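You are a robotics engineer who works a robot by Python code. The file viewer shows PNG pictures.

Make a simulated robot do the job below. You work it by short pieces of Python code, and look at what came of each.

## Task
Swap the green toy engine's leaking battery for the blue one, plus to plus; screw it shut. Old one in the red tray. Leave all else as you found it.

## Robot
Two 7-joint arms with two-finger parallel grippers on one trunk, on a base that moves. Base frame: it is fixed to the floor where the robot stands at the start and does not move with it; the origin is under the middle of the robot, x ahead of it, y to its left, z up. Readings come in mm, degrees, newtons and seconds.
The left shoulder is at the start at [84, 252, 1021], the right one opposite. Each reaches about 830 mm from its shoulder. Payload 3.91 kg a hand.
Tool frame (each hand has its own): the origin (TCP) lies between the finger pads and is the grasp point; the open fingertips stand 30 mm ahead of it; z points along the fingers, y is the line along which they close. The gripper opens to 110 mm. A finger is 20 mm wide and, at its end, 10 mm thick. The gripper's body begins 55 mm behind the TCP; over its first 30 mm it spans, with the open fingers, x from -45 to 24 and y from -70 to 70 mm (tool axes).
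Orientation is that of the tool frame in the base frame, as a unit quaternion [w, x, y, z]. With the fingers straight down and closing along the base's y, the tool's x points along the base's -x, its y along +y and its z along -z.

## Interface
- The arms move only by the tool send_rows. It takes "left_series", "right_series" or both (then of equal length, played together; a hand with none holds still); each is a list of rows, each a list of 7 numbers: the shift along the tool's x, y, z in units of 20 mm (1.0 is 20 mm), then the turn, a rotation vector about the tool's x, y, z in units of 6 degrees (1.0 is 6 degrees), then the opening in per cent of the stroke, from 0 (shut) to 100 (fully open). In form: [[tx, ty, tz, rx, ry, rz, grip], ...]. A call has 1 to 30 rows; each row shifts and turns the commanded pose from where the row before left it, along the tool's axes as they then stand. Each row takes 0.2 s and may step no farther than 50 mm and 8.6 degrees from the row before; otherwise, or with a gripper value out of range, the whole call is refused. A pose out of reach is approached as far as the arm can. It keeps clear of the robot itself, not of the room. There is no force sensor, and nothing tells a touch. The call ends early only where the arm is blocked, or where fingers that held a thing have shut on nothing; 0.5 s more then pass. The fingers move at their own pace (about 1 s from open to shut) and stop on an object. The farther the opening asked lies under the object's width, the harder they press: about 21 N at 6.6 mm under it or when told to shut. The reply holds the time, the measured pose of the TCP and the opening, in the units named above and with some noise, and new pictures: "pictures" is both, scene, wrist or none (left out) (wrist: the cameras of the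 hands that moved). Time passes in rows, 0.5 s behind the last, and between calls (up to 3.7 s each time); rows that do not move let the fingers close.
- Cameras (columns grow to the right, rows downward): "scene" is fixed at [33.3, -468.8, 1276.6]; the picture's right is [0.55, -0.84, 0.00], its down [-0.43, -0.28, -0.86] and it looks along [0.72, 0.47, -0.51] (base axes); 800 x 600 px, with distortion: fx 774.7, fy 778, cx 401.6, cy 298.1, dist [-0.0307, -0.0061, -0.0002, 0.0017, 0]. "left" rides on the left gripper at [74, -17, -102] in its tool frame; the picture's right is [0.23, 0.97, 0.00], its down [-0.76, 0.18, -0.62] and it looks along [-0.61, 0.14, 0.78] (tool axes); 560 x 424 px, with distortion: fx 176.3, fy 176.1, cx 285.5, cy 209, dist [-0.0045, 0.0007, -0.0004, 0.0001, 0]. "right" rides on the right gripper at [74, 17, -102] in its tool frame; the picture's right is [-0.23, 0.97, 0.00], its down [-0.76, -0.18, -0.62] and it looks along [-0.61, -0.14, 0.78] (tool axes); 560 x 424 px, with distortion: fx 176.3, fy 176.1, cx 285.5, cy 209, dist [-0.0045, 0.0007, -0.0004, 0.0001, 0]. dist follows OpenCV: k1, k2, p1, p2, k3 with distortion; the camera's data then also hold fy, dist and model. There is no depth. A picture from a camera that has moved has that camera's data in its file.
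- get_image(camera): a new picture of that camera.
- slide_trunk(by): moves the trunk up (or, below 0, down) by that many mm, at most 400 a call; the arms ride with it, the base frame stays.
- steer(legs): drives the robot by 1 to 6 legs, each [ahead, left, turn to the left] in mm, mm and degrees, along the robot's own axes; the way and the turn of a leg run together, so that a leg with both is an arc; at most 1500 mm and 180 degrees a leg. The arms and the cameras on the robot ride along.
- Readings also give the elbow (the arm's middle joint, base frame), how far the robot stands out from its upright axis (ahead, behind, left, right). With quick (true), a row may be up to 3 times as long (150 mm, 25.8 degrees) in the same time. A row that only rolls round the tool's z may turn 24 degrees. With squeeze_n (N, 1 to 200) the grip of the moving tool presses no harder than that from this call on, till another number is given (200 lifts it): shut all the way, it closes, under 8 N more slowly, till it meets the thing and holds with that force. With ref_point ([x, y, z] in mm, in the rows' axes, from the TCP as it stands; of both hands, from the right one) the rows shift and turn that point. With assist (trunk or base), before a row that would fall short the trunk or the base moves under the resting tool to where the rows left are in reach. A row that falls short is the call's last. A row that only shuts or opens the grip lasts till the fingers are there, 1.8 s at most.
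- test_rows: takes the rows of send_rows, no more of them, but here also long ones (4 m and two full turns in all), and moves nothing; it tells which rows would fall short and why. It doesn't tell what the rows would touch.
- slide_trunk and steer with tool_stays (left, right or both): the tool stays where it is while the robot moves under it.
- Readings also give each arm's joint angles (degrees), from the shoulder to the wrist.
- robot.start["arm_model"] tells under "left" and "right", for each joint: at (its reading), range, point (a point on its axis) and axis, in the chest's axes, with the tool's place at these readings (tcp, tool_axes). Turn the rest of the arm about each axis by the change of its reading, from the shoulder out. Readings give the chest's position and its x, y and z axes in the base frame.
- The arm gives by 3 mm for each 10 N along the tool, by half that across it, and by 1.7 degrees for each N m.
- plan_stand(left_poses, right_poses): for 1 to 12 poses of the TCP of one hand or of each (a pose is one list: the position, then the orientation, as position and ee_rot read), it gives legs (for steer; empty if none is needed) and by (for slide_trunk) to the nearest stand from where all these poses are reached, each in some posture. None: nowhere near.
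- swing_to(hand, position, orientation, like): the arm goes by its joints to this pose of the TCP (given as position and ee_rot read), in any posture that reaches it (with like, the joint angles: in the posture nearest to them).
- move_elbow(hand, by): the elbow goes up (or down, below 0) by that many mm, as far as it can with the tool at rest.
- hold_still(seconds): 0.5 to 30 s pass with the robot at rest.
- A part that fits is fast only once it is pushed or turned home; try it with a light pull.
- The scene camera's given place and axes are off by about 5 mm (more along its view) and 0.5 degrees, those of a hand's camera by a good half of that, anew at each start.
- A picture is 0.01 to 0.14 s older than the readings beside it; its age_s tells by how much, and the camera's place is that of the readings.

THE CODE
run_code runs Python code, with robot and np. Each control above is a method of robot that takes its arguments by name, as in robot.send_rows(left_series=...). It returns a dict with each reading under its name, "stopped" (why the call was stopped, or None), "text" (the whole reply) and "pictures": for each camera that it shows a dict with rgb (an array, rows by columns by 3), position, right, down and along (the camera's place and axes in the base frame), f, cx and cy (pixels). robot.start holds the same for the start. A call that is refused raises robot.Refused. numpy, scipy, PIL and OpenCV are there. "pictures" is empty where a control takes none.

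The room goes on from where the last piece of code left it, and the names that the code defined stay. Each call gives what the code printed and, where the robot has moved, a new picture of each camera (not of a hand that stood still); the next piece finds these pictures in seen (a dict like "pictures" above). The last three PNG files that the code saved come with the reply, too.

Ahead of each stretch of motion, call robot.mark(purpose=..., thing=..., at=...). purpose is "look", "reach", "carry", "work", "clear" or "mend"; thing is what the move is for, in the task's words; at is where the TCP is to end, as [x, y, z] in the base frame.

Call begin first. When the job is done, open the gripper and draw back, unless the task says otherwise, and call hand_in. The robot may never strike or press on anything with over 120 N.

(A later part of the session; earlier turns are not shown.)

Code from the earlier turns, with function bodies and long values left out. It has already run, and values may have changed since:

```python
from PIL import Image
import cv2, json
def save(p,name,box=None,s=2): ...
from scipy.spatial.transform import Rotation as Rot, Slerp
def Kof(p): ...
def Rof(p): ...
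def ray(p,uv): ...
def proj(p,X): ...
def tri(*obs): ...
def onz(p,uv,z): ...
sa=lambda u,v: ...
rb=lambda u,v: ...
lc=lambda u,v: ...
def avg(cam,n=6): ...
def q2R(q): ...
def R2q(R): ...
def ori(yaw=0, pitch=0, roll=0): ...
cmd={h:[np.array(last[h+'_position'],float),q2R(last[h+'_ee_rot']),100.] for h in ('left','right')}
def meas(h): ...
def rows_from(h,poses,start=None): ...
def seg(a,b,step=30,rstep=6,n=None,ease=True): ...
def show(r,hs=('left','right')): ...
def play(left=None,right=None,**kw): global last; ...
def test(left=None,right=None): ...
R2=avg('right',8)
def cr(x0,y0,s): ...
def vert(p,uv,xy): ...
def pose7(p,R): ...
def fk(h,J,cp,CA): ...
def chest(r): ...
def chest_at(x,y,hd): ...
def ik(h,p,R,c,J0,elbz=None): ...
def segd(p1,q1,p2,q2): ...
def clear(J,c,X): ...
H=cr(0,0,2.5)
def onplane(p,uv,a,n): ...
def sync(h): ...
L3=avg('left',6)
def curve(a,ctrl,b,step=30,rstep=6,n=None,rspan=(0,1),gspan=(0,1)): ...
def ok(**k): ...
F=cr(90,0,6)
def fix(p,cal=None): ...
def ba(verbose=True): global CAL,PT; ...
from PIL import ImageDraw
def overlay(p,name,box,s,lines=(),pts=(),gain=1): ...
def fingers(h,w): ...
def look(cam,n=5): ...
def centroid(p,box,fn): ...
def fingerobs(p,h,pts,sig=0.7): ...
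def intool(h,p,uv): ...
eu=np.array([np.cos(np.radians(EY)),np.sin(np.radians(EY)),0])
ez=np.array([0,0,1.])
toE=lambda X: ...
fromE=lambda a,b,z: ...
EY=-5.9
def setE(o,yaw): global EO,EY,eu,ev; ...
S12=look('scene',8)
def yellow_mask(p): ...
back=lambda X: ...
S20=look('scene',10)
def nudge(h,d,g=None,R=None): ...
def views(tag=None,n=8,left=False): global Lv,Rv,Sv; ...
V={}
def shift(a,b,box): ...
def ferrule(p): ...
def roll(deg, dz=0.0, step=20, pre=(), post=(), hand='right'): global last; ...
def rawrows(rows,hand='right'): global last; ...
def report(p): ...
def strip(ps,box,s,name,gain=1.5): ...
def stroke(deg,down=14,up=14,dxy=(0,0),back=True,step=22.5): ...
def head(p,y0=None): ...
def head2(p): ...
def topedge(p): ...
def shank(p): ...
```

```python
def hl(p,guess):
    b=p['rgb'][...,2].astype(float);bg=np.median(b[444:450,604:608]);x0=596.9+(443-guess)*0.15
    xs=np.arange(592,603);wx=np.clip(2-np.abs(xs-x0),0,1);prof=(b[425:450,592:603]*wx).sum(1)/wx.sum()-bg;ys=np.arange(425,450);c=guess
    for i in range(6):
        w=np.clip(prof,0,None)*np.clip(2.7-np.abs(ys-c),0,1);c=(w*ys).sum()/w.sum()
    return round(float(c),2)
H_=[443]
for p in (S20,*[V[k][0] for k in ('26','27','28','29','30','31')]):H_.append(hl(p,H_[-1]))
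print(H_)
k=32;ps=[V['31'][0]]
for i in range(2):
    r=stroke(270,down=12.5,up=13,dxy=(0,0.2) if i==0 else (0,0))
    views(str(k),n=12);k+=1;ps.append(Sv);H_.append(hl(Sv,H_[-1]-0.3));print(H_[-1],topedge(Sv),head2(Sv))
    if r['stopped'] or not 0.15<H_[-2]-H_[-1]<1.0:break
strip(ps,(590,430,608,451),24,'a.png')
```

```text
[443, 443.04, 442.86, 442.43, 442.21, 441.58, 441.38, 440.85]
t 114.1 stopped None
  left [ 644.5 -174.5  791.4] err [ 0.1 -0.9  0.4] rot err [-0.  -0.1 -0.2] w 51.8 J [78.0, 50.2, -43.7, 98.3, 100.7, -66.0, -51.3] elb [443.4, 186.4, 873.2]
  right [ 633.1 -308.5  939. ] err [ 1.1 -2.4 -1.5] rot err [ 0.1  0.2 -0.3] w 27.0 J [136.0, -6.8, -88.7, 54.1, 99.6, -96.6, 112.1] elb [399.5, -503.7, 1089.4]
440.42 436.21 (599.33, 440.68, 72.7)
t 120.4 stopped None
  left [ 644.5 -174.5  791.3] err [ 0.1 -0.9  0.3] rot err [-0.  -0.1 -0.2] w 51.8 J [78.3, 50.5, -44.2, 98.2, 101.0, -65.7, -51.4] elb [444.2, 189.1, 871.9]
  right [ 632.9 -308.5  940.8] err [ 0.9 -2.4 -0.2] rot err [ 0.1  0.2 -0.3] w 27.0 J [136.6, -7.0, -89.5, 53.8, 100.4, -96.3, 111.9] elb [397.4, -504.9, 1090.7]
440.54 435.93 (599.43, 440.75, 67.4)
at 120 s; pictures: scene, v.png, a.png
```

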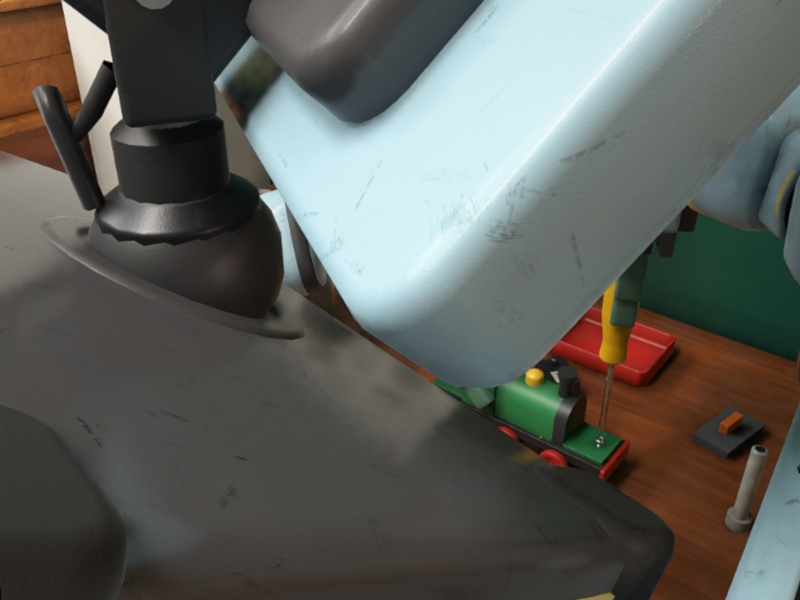

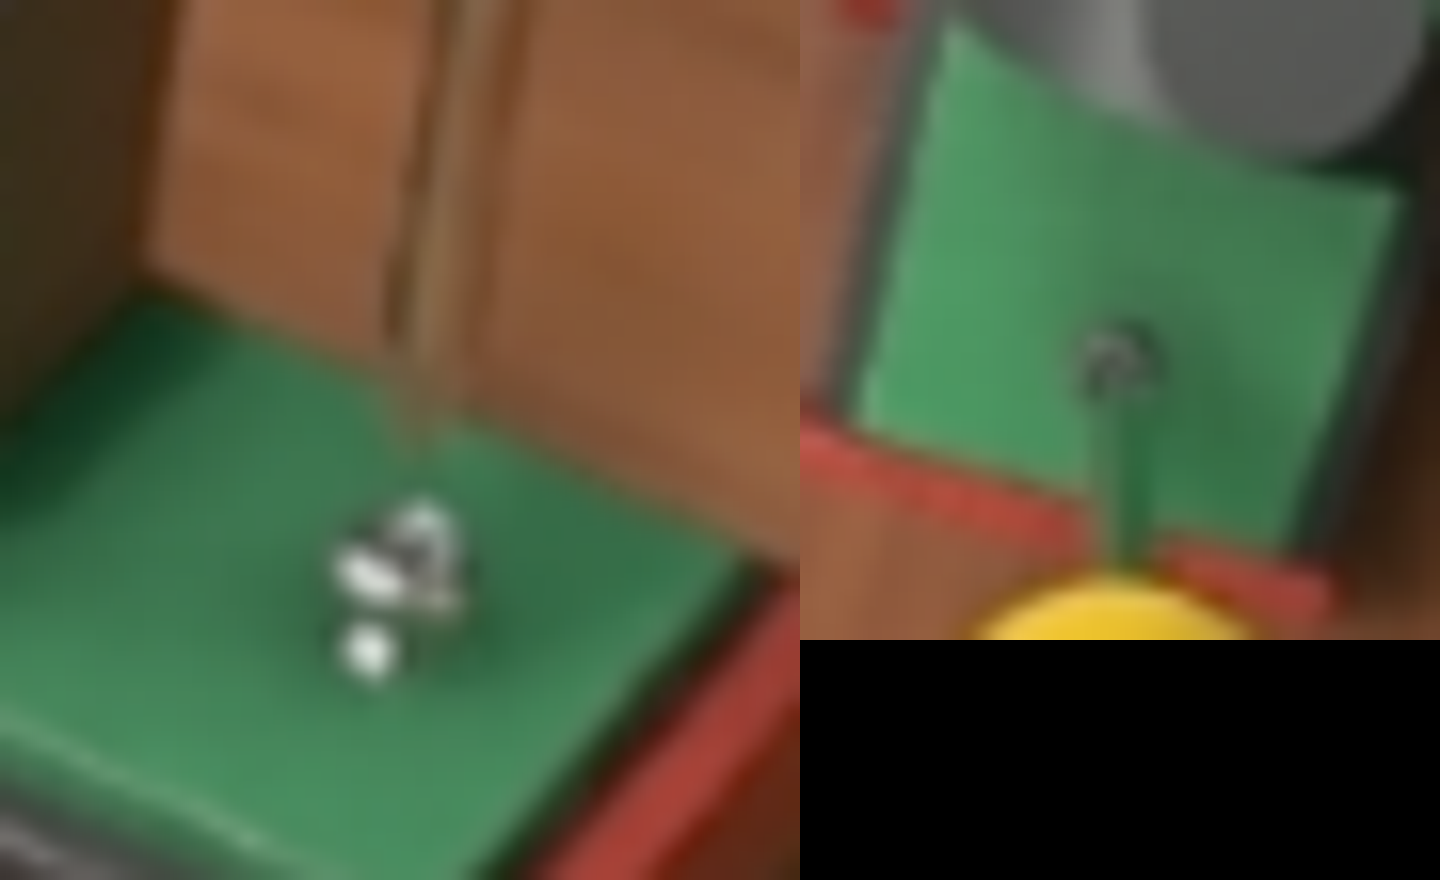

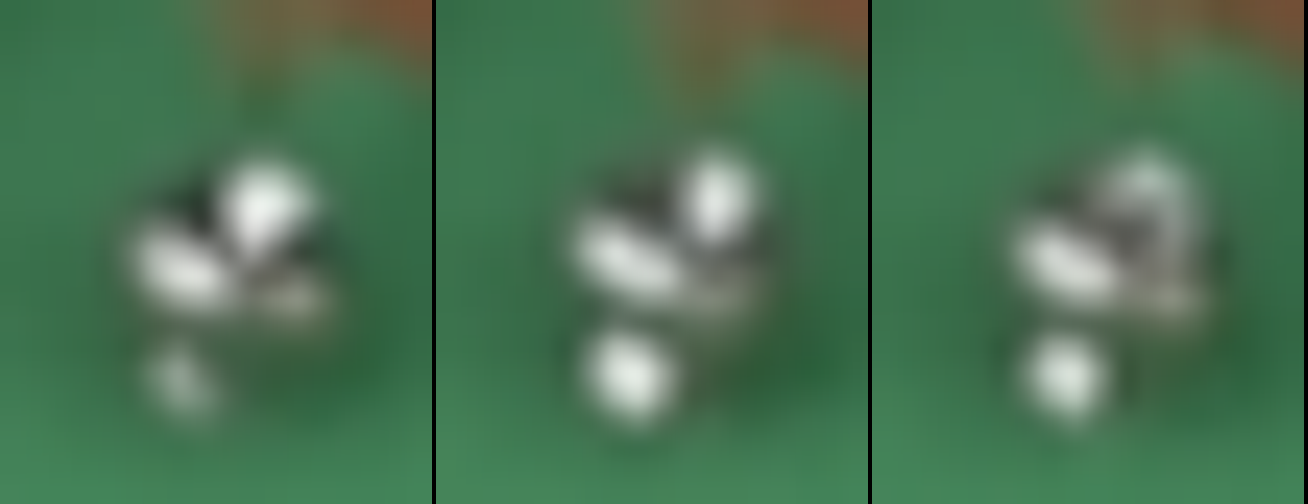

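```python
L33=look('left',6);shell_home=meas('left');shell_home_cmd=[cmd['left'][0].copy(),cmd['left'][1]];drv_cmd=[cmd['right'][0].copy(),cmd['right'][1]]
robot.mark(purpose="carry",thing="toy engine's green shell (battery cover)",at=list(map(float,cmd['left'][0]+[0,0,60])))
pl=seg(cmd['left'],nudge('left',7*ez),n=4)
pr=seg(cmd['right'],nudge('right',25*ez),n=4)
r=play(left=pl,right=pr)
S34=look('scene');L34=look('left')
overlay(S34,'a.png',(430,340,660,490),6,gain=1.5)
overlay(L34,'b.png',(200,20,420,240),4,gain=1.4)
```

```text
t 121.5 stopped None
  left [ 645.5 -174.2  799.4] err [ 1.1 -0.6  1.4] rot err [-0.  -0.1 -0.1] w 51.8 J [79.1, 50.6, -44.0, 98.7, 101.1, -66.4, -50.4] elb [445.9, 185.6, 876.3]
  right [ 631.8 -306.3  965.1] err [-0.2 -0.2 -0.9] rot err [ 0.   0.3 -0.4] w 27.0 J [138.6, -7.9, -87.8, 51.5, 101.1, -98.9, 111.2] elb [395.3, -499.8, 1102.6]
at 122 s; pictures: scene, right, left, a.png, b.png
```

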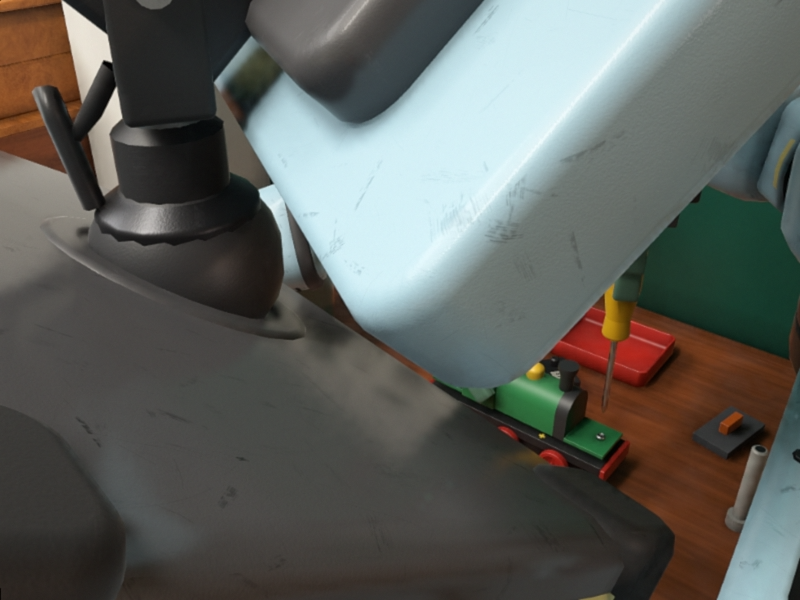

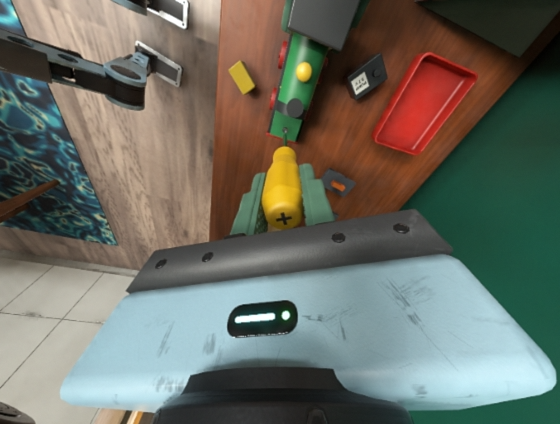

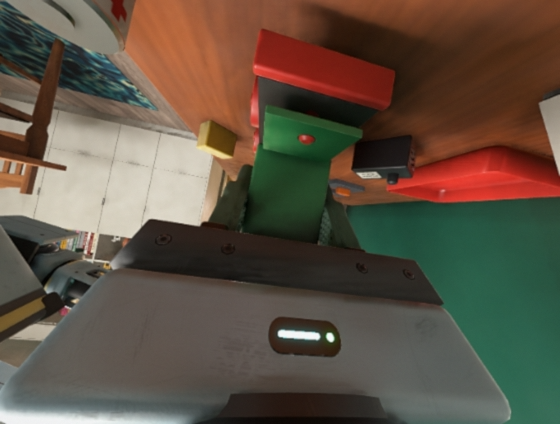

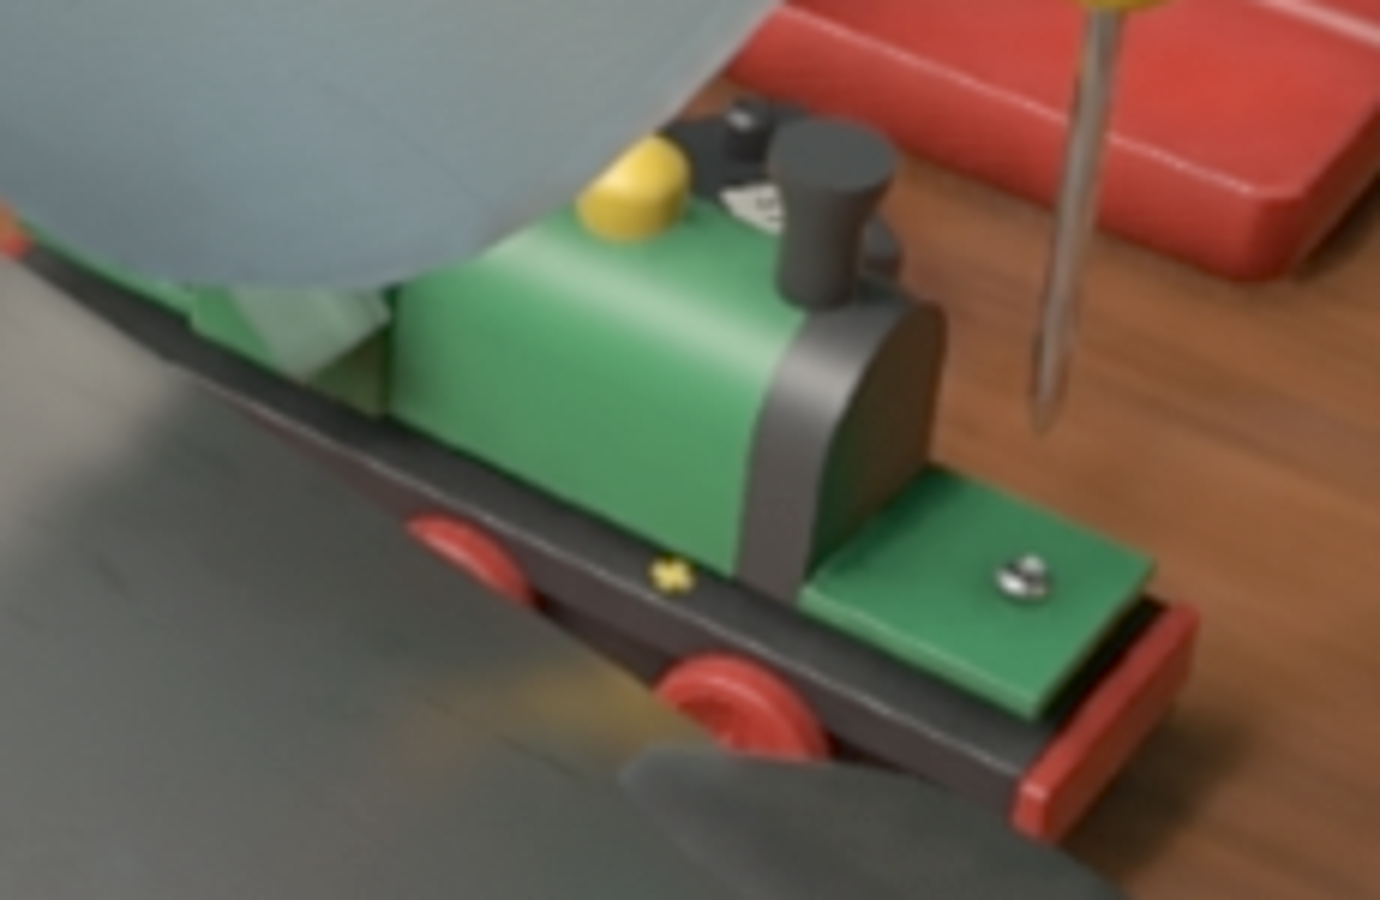

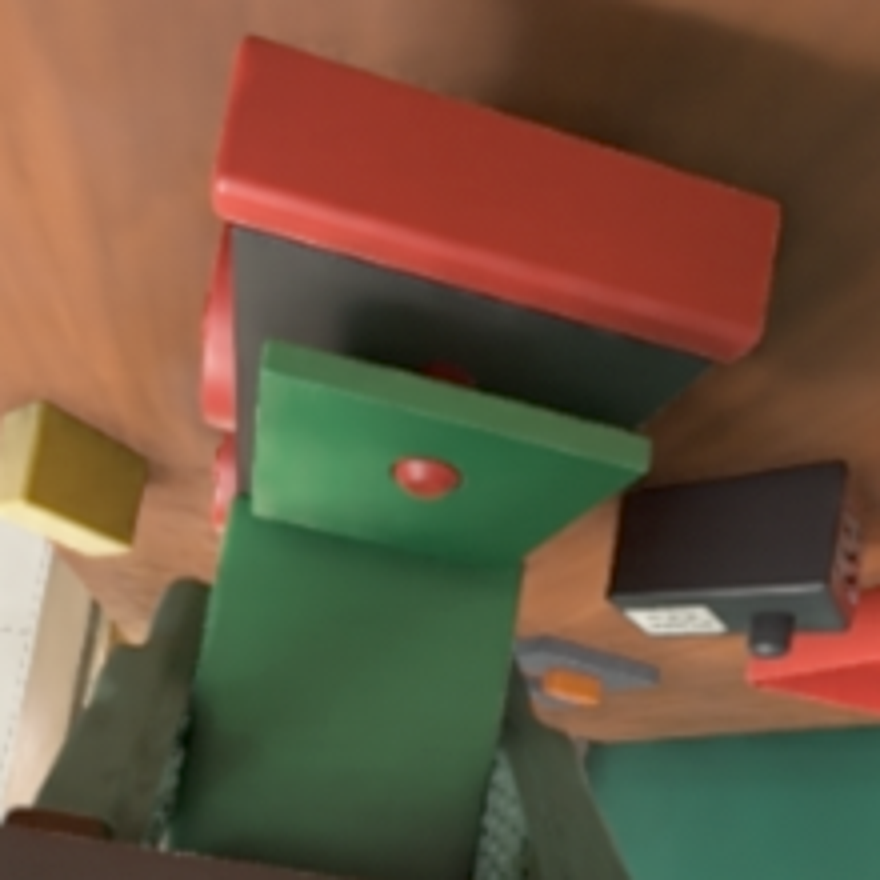

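```python
def ortho(p,z,x0,x1,y0,y1,s=2):
    xs=np.arange(x1,x0,-1/s);ys=np.arange(y1,y0,-1/s);XX,YY=np.meshgrid(xs,ys,indexing='ij')
    q=fix(p);X=np.c_[XX.ravel(),YY.ravel(),np.full(XX.size,z)];uv=proj(q,X).astype(np.float32)
    uv[((X-q['position'])@q['along'])<20]=-5
    return cv2.remap(p['rgb'],uv[:,0].reshape(XX.shape),uv[:,1].reshape(XX.shape),cv2.INTER_CUBIC)
box=(480,900,-330,200)
def drawtop(p,z,polys,name):
    im=Image.fromarray(np.clip(255*(ortho(p,z,*box)/255.)**0.6,0,255).astype(np.uint8));d=ImageDraw.Draw(im)
    for P_,c in polys:
        q=[((box[3]-y)*2,(box[1]-x)*2) for x,y in np.array(P_)[:,:2]];d.line(q+q[:1],fill=c,width=2)
    im.save(name)
def footprint(tcp,yaw):
    Zr=Rot.from_euler('z',yaw,degrees=True);f=lambda a,b,c,d_:np.array([tcp[0],tcp[1],0])+Zr.apply([[a,c,0],[b,c,0],[b,d_,0],[a,d_,0]])
    return [(f(-56,149,-25,25),'lime'),(f(-100,-13,-72,72),'cyan'),(f(-150,-105,-40,5),'red'),(f(-205,-90,-60,60),'white')]
fp=footprint((664,-46),-56)
drawtop(L3,719,fp,'a.png');drawtop(L3,805,fp,'b.png')
print('table z from wheel/tub/tray feet',tri((fix(S12),(508,329)),(fix(L3),F(1072,1026))))
save(S12,'c.png',(340,280,700,520),3.5)
```

```text
table z from wheel/tub/tray feet (array([ 759.9, -134.3,  757.9]), [9.4, 9.4])
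at 122 s; pictures: a.png, b.png, c.png
```

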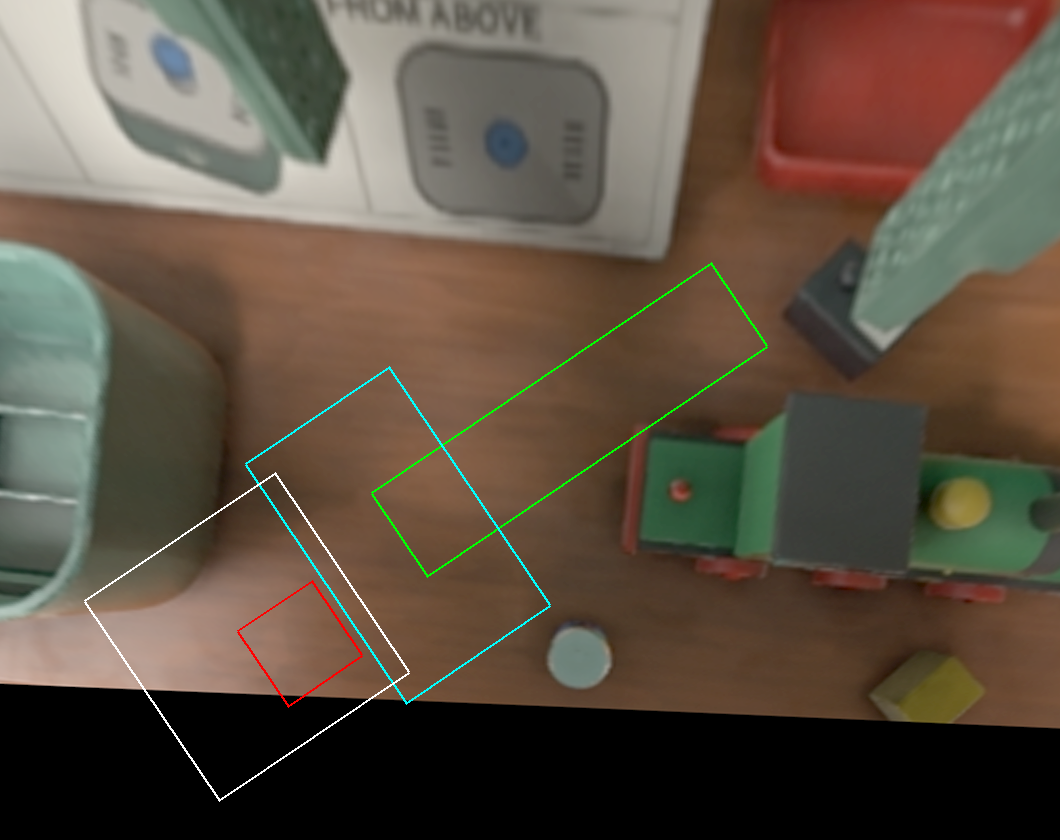

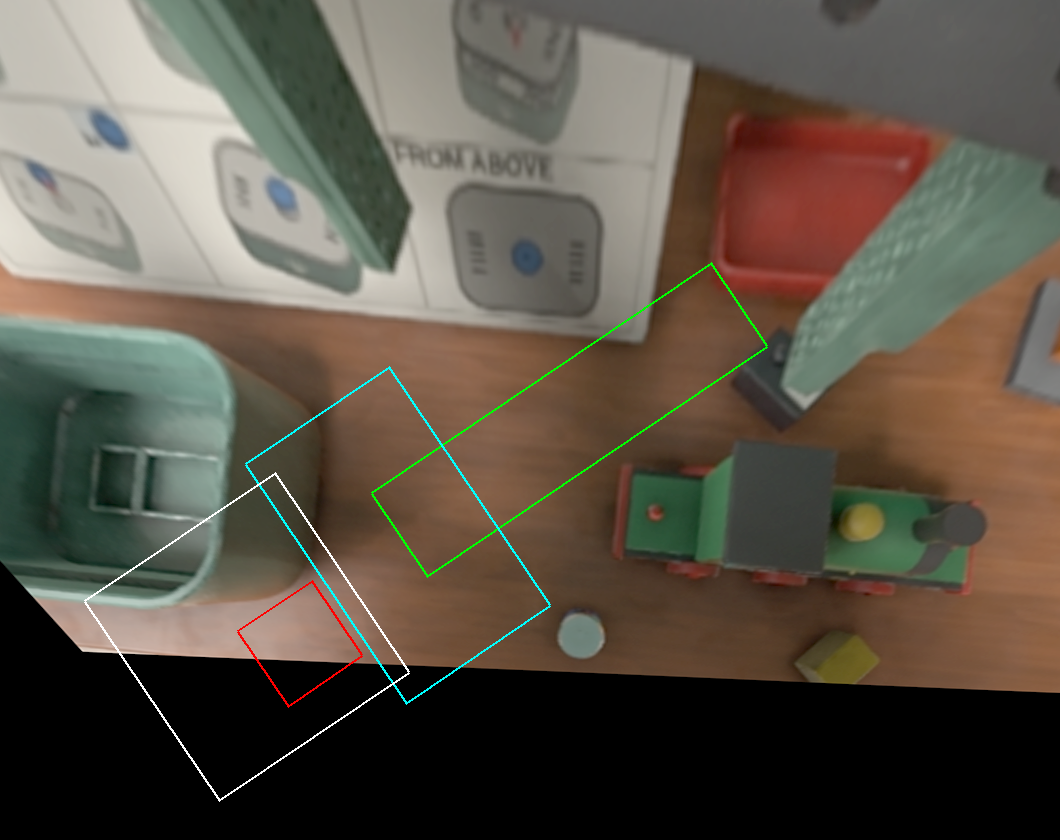

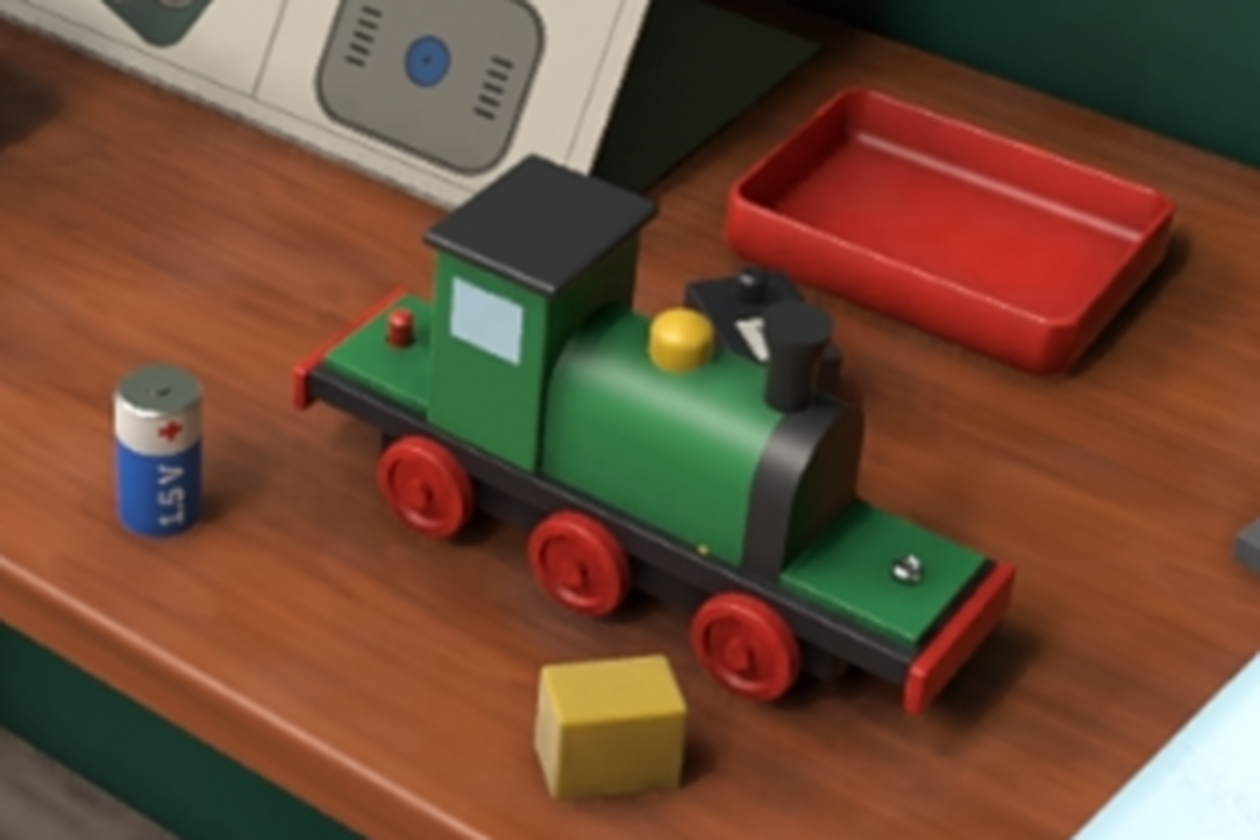

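```python
SH_yaw=-33;SH_p=np.array([622,-22,755.0])
robot.mark(purpose="carry",thing="toy engine's green shell (battery cover)",at=list(map(float,SH_p)))
pl=seg(cmd['left'],nudge('left',46*ez),n=7)
pr=curve(cmd['right'],[[600,-370,980]],([590,-470,978],cmd['right'][1],0),n=7)
r=play(left=pl,right=pr)
S35=look('scene',8);L35=look('left',6)
overlay(S35,'a.png',(430,340,660,490),6,gain=1.6)
overlay(L35,'b.png',(220,0,420,200),5,gain=1.6)
```

```text
t 123.4 stopped None
  left [ 643.9 -174.   845.3] err [-0.5 -0.4  1.3] rot err [-0.  -0.1 -0.1] w 51.8 J [83.4, 51.3, -42.3, 101.0, 102.4, -70.0, -45.5] elb [450.9, 184.9, 892.4]
  right [ 588.6 -471.6  977.6] err [-1.4 -1.6 -0.4] rot err [ 0.1  0.2 -0.4] w 27.0 J [139.8, 20.3, -88.0, 77.3, 102.7, -100.2, 109.0] elb [349.4, -651.1, 1107.2]
at 123 s; pictures: scene, right, left, a.png, b.png
```

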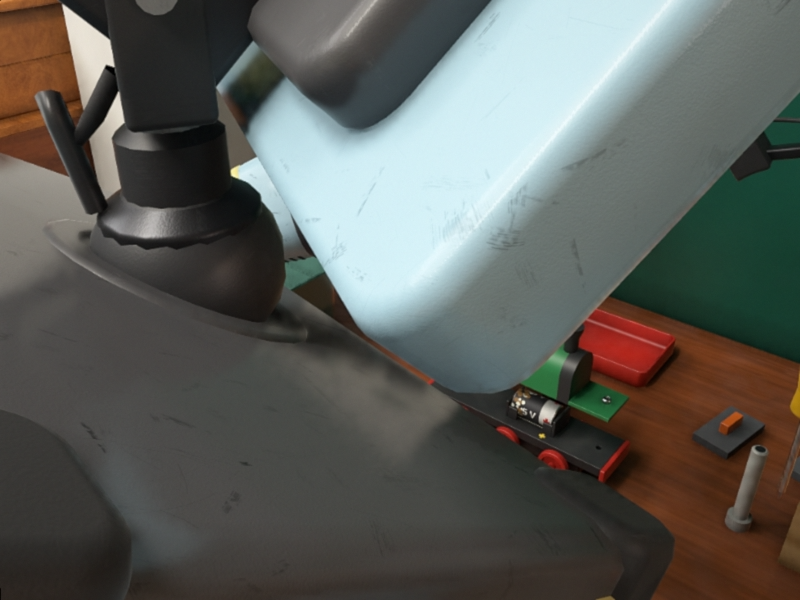

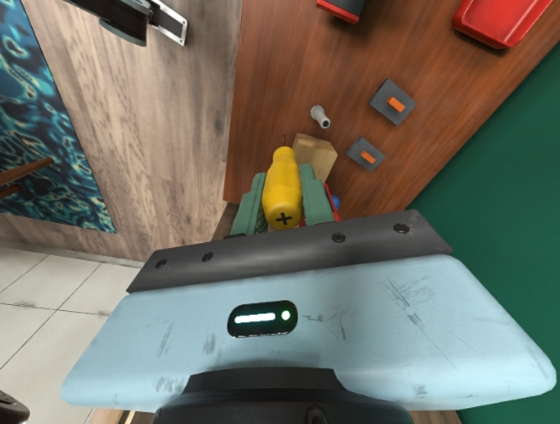

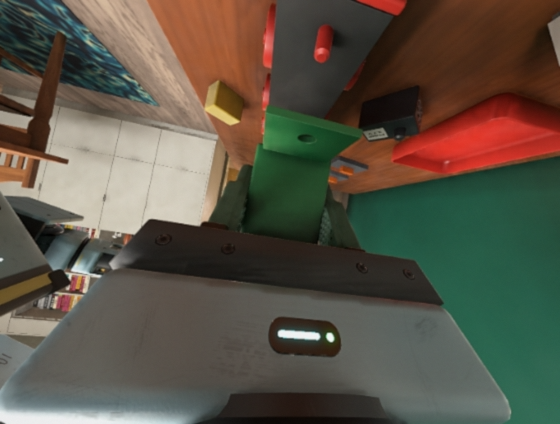

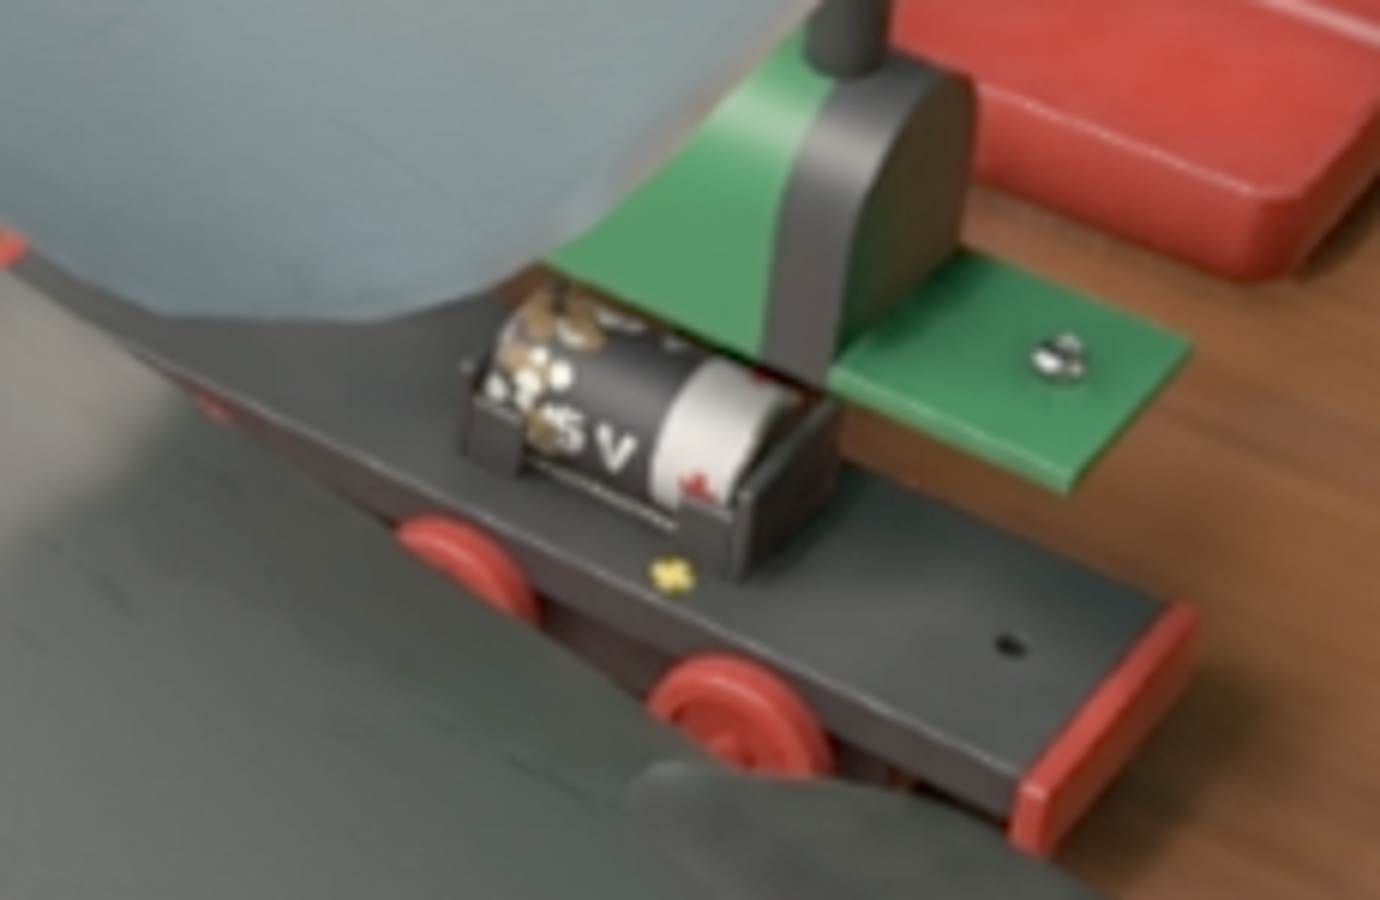

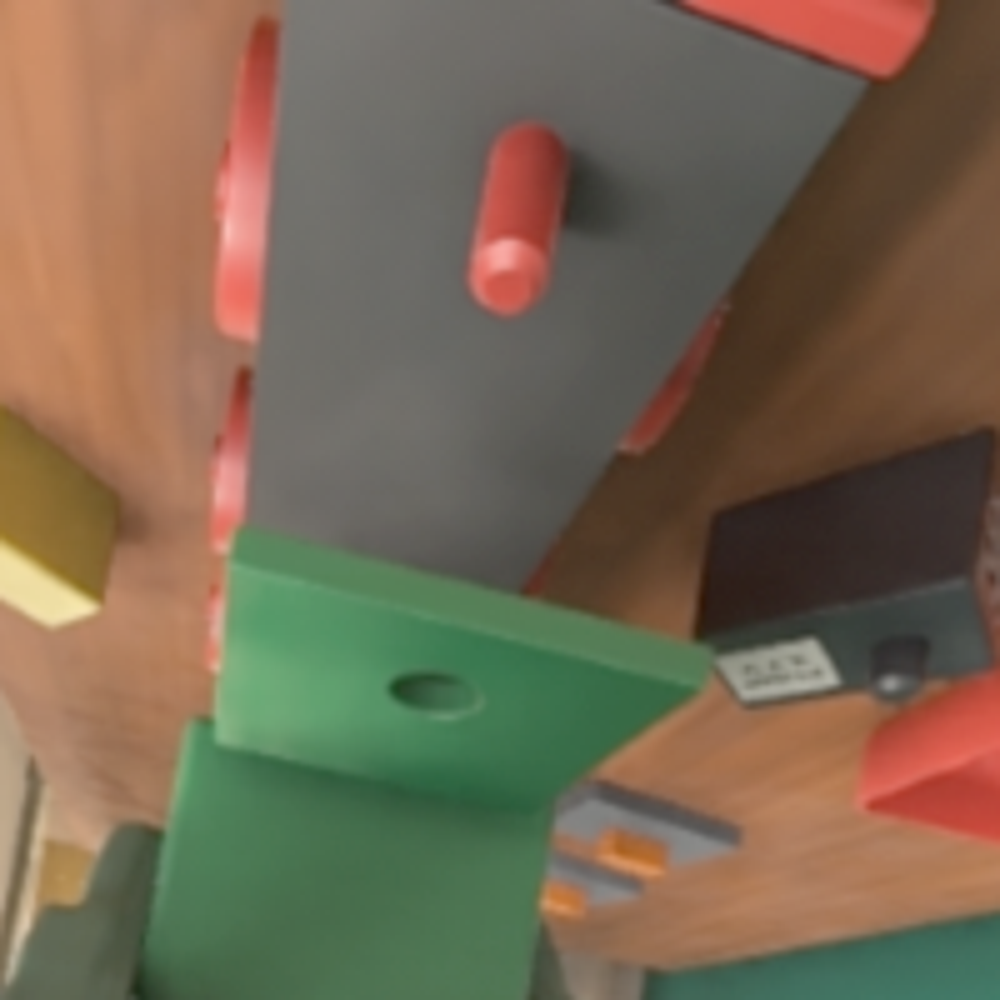

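```python
RS=ori(SH_yaw,50);lift_cmd=[cmd['left'][0].copy(),cmd['left'][1],0]
pl=curve(cmd['left'],[[640,-100,850]],(SH_p+[0,0,72],RS,0),n=11)
pl+=seg(pl[-1],(SH_p+[0,0,7],RS,0),n=5)
if ok(left=pl):
    r=play(left=pl)
    L36=look('left',6)
    overlay(L36,'b.png',(0,0,560,260),2.5,gain=1.5)
```

```text
every row is in reach
t 126.9 stopped None
  left [623.8 -23.7 761. ] err [ 1.8 -1.7 -1. ] rot err [-0.1  0.   0.1] w 51.8 J [49.3, 82.3, -39.4, 129.8, 30.0, -36.6, 51.8] elb [337.9, 306.0, 966.4]
at 127 s; pictures: scene, left, b.png
```

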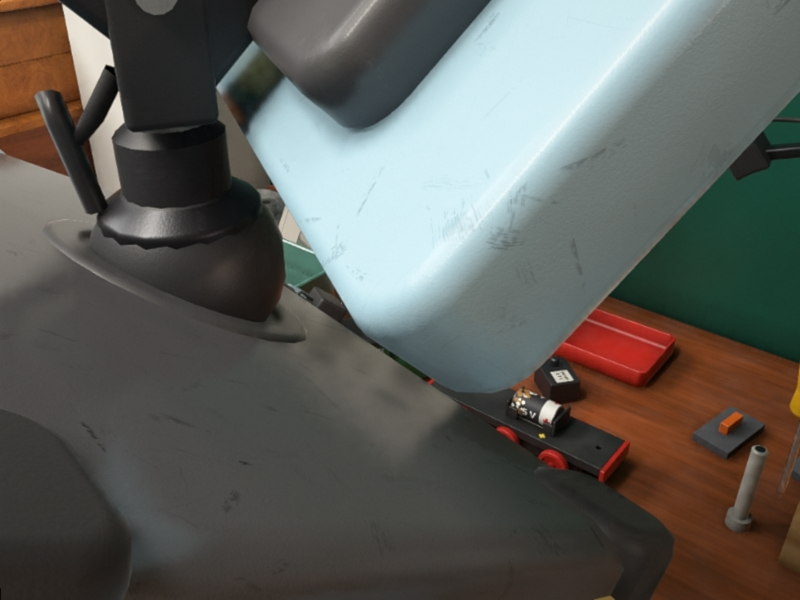

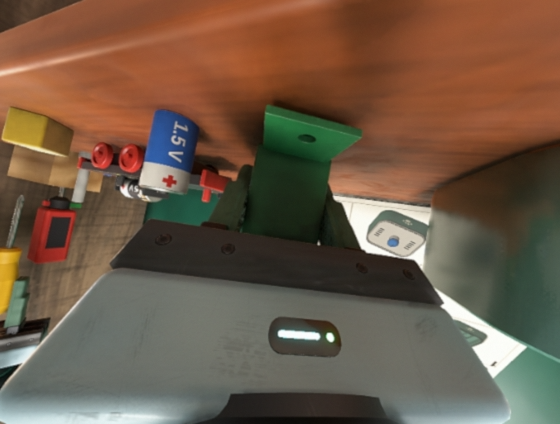

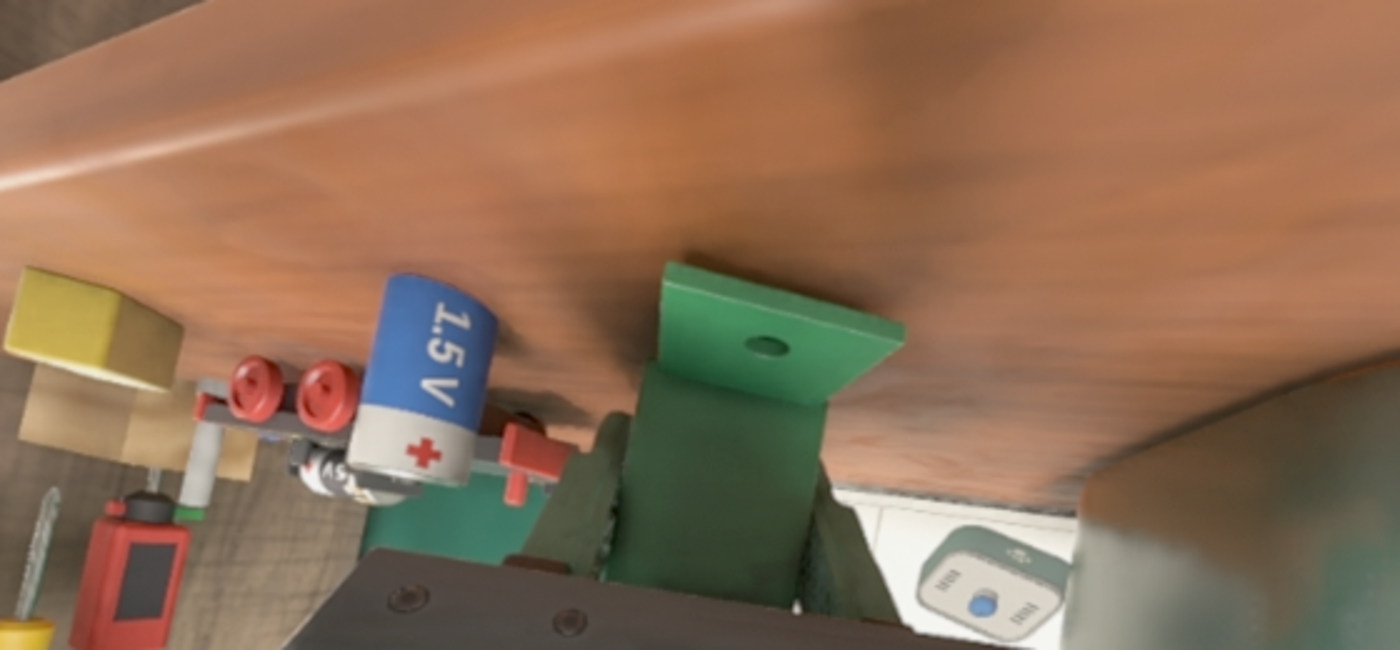

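```python
Z36=cr(0,0,2.5)
bc=PT['bat'];cam=fix(L36)['position'];dn=(cam-bc)[:2];dn/=np.linalg.norm(dn)
print(bc,'bottom front',vert(fix(L36),Z36(447,283),bc[:2]+13*dn),'top front',vert(fix(L36),Z36(408,478),bc[:2]+13*dn))
for q in [(368,360),(485,395)]:print(vert(fix(L36),Z36(*q),bc[:2]))
print('peg',proj(fix(L36),PT['peg']),Z36(514,504))
print('plate bottom',[onplane(fix(L36),Z36(*q),meas('left')[0]-55.5*np.array([np.cos(np.radians(33)),-np.sin(np.radians(33)),0]),np.array([np.cos(np.radians(33)),-np.sin(np.radians(33)),0])) for q in [(667,261),(904,325)]])
overlay(L36,'b.png',(100,95,240,215),9,gain=1.5)
S36=look('scene',12)
overlay(S36,'a.png',(495,375,615,465),11,gain=1.8)
```

```text
[576.6 -89.9 767.3] bottom front [569.7 -78.9 721.2] top front [570.1 -78.7 768. ]
[565.3 -95.2 741.8]
[587.2 -82.2 741.6]
peg [[205.3 200.2]] (205.3, 201.3)
plate bottom [array([564. , -13.9, 726.4]), array([587.1,  21.6, 726.1])]
at 127 s; pictures: b.png, a.png
```

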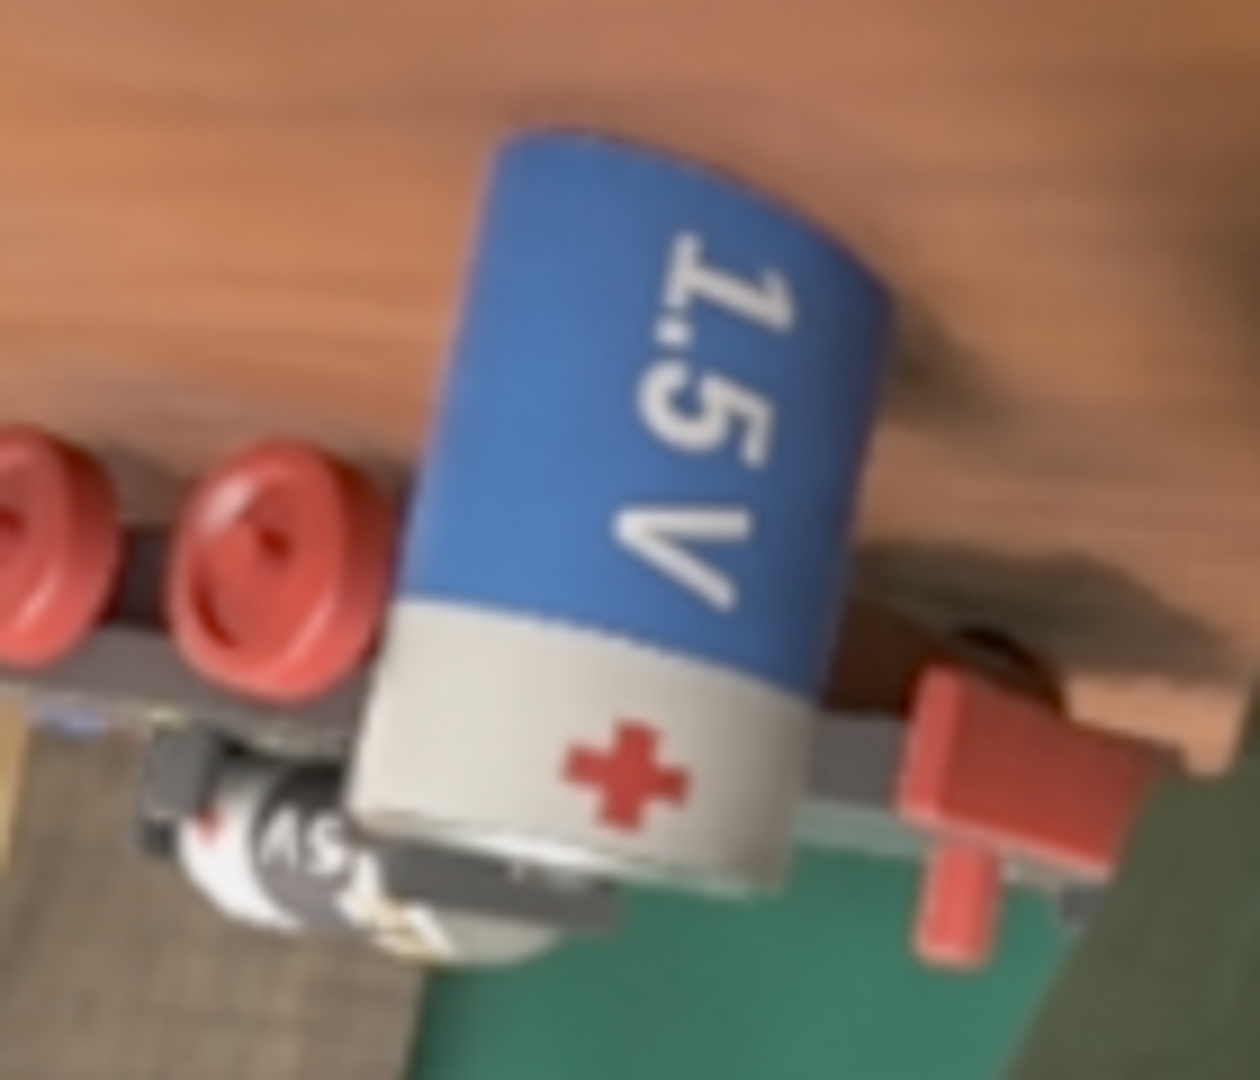

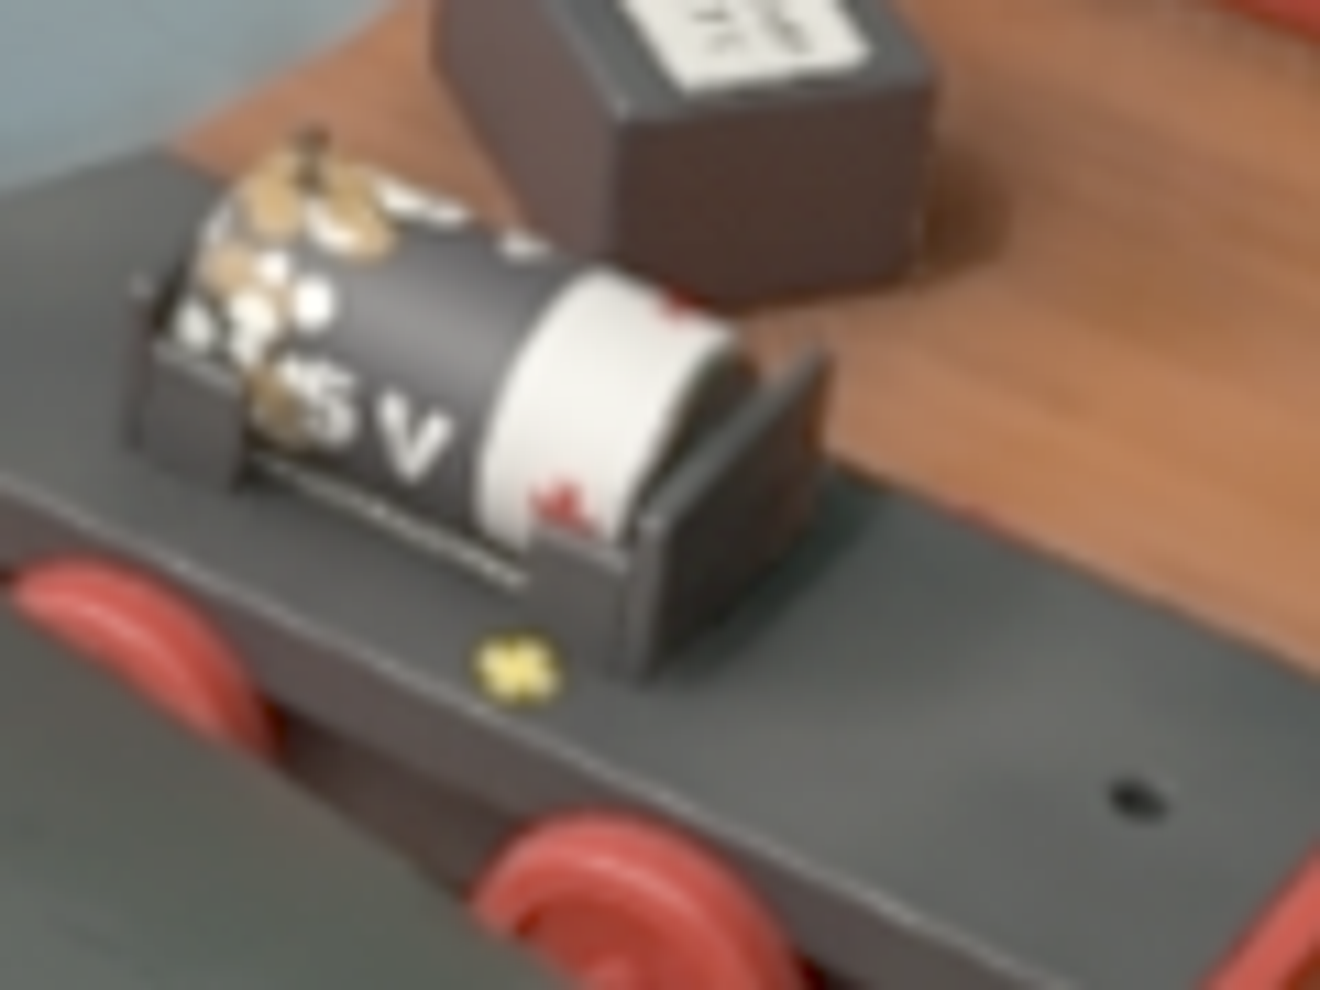

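```python
r=play(left=[nudge('left',-3.5*ez),nudge('left',-6*ez)])
L37=look('left',6);shell_down=meas('left');shell_down_cmd=[cmd['left'][0].copy(),cmd['left'][1]]
print('shell in hand',shift(L36,L37,(262,105,362,165)),'battery',shift(L36,L37,(145,115,195,190)))
Zh=cr(495,375,11);DECK=755.5
fS=fix(S36)
print('hole',toE(onz(fS,Zh(1137,800),DECK)),'plus',toE(onz(fS,Zh(517,668),DECK)))
for nm,q in [('front near foot',(642,683)),('front far foot',(820,510)),('rear near foot',(128,445)),('gap rear foot',(232,490))]:print(nm,toE(onz(fS,Zh(*q),DECK)))
un=toE(onz(fS,Zh(642,683),DECK))[0]
for nm,q in [('front near top',(652,522)),('rear near top',(137,282)),('gap rear top',(243,385)),('gap front top',(528,525)),('side front top',(630,568)),('side rear top',(155,345)),('low wall',(520,580)),('low wall',(265,468))]:print(nm,toE(onplane(fS,Zh(*q),fromE(un,0,0),eu)))
Zt=cr(340,280,3.5)
tc=[(728,197),(1062,330),(1175,203),(853,88)]
print('tray',tri((fix(S12),Zt(1062,330)),(fix(R2),H(803,397))),[onz(fix(S12),Zt(*q),738) for q in tc])
```

```text
t 127.6 stopped None
  left [623.5 -23.9 756.2] err [ 1.5 -1.9  0.2] rot err [-0.1  0.1 -0. ] w 51.8 J [48.8, 81.8, -39.6, 129.3, 28.9, -36.3, 52.1] elb [333.4, 304.6, 965.1]
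shell in hand (0.1, 0.71, 0.89) battery (-1.78, 8.32, 0.99)
hole [ -1.9   0.1 755.5] plus [-21.4  52.7 755.5]
front near foot [-16.   42.7 755.5]
front far foot [ 16.1  42.  755.5]
rear near foot [-16.8  97.7 755.5]
gap rear foot [-16.2  86.5 755.5]
front near top [-16.   43.8 773.8]
rear near top [-16.   98.8 773.9]
gap rear top [-16.   86.6 767.9]
gap front top [-16.   55.9 767.1]
side front top [-16.   45.4 767.6]
side rear top [-16.   96.2 767.7]
low wall [-16.   56.1 760.6]
low wall [-16.   83.4 759.6]
tray (array([ 773.4, -306. ,  755.5]), [0.4, 0.4]) [array([ 811.7, -174.8,  738. ]), array([ 798.6, -301. ,  738. ]), array([ 895.6, -310.2,  738. ]), array([ 907.5, -183.7,  738. ])]
at 128 s; pictures: scene, left
```

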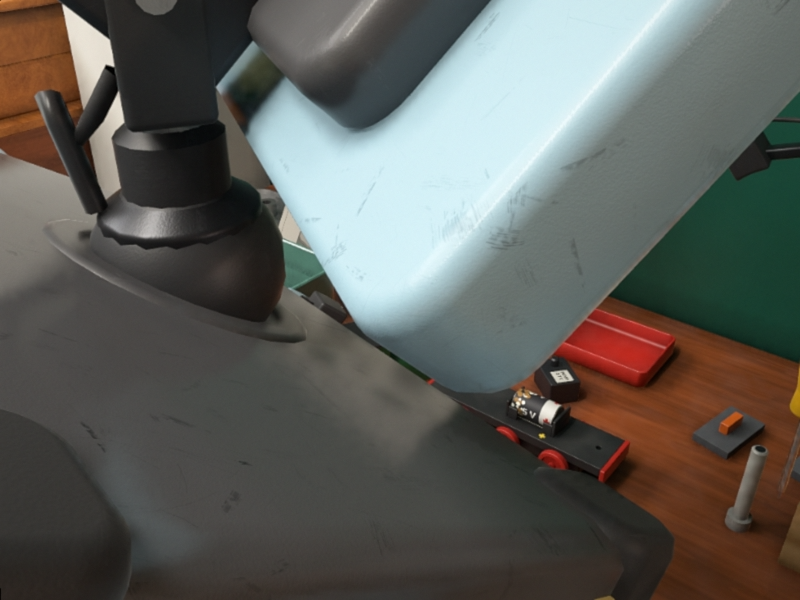

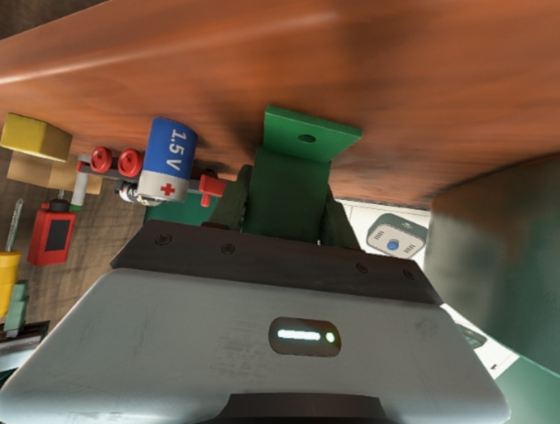

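```python
BC=fromE(-0.3,70.8,770.5);RB=ori(EY-90,17);PB=BC-RB.apply([0,0,23.5])
robot.mark(purpose="reach",thing="leaking battery",at=list(map(float,PB)))
p0=cmd['left'][0]
pl=[(p0,RS,63)]
pl+=seg(pl[-1],(p0+[-14,9,50],RS,63),n=3,ease=False)
pl+=curve(pl[-1],[p0+[-20,10,125],PB+[0,60,85]],(PB+[0,0,40],RB,42),n=14,rspan=(0.08,1),gspan=(0.4,1))
print([np.round(p[0]) for p in pl])
if ok(left=pl):
    r=play(left=pl)
    L38=look('left',6);S38=look('scene')
    def holder_lines(o=(0,0,0)):
        f=lambda a,b,z:fromE(a+o[0],b+o[1],z+o[2])
        return [np.array([f(-16,v,DECK),f(-16,v,773.8),f(16,v,773.8),f(16,v,DECK)]) for v in (42.9,98.7)]
    overlay(L38,'b.png',(215,70,365,240),6,[(proj(fix(L38),X),'yellow') for X in holder_lines()],[(proj(fix(L38),[BC,BC+13*ez]),'red')],gain=1.6)
```

```text
[array([622., -22., 756.]), array([617., -19., 773.]), array([613., -16., 789.]), array([608., -13., 806.]), array([607., -14., 817.]), array([608., -19., 830.]), array([609., -31., 843.]), array([612., -47., 853.]), array([615., -67., 860.]), array([619., -88., 863.]), array([ 623., -111.,  865.]), array([ 627., -133.,  864.]), array([ 630., -155.,  862.]), array([ 633., -175.,  857.]), array([ 636., -194.,  852.]), array([ 637., -210.,  846.]), array([ 638., -222.,  839.]), array([ 639., -232.,  833.])]
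every row is in reach
t 131.9 stopped None
  left [ 638.1 -232.9  833. ] err [-0.5 -1.3  0. ] rot err [ 0.2  0.1 -0.2] w 46.1 J [98.4, 33.0, -53.7, 97.1, 77.2, -97.3, -25.3] elb [514.2, 80.0, 908.5]
at 132 s; pictures: scene, left, b.png
```

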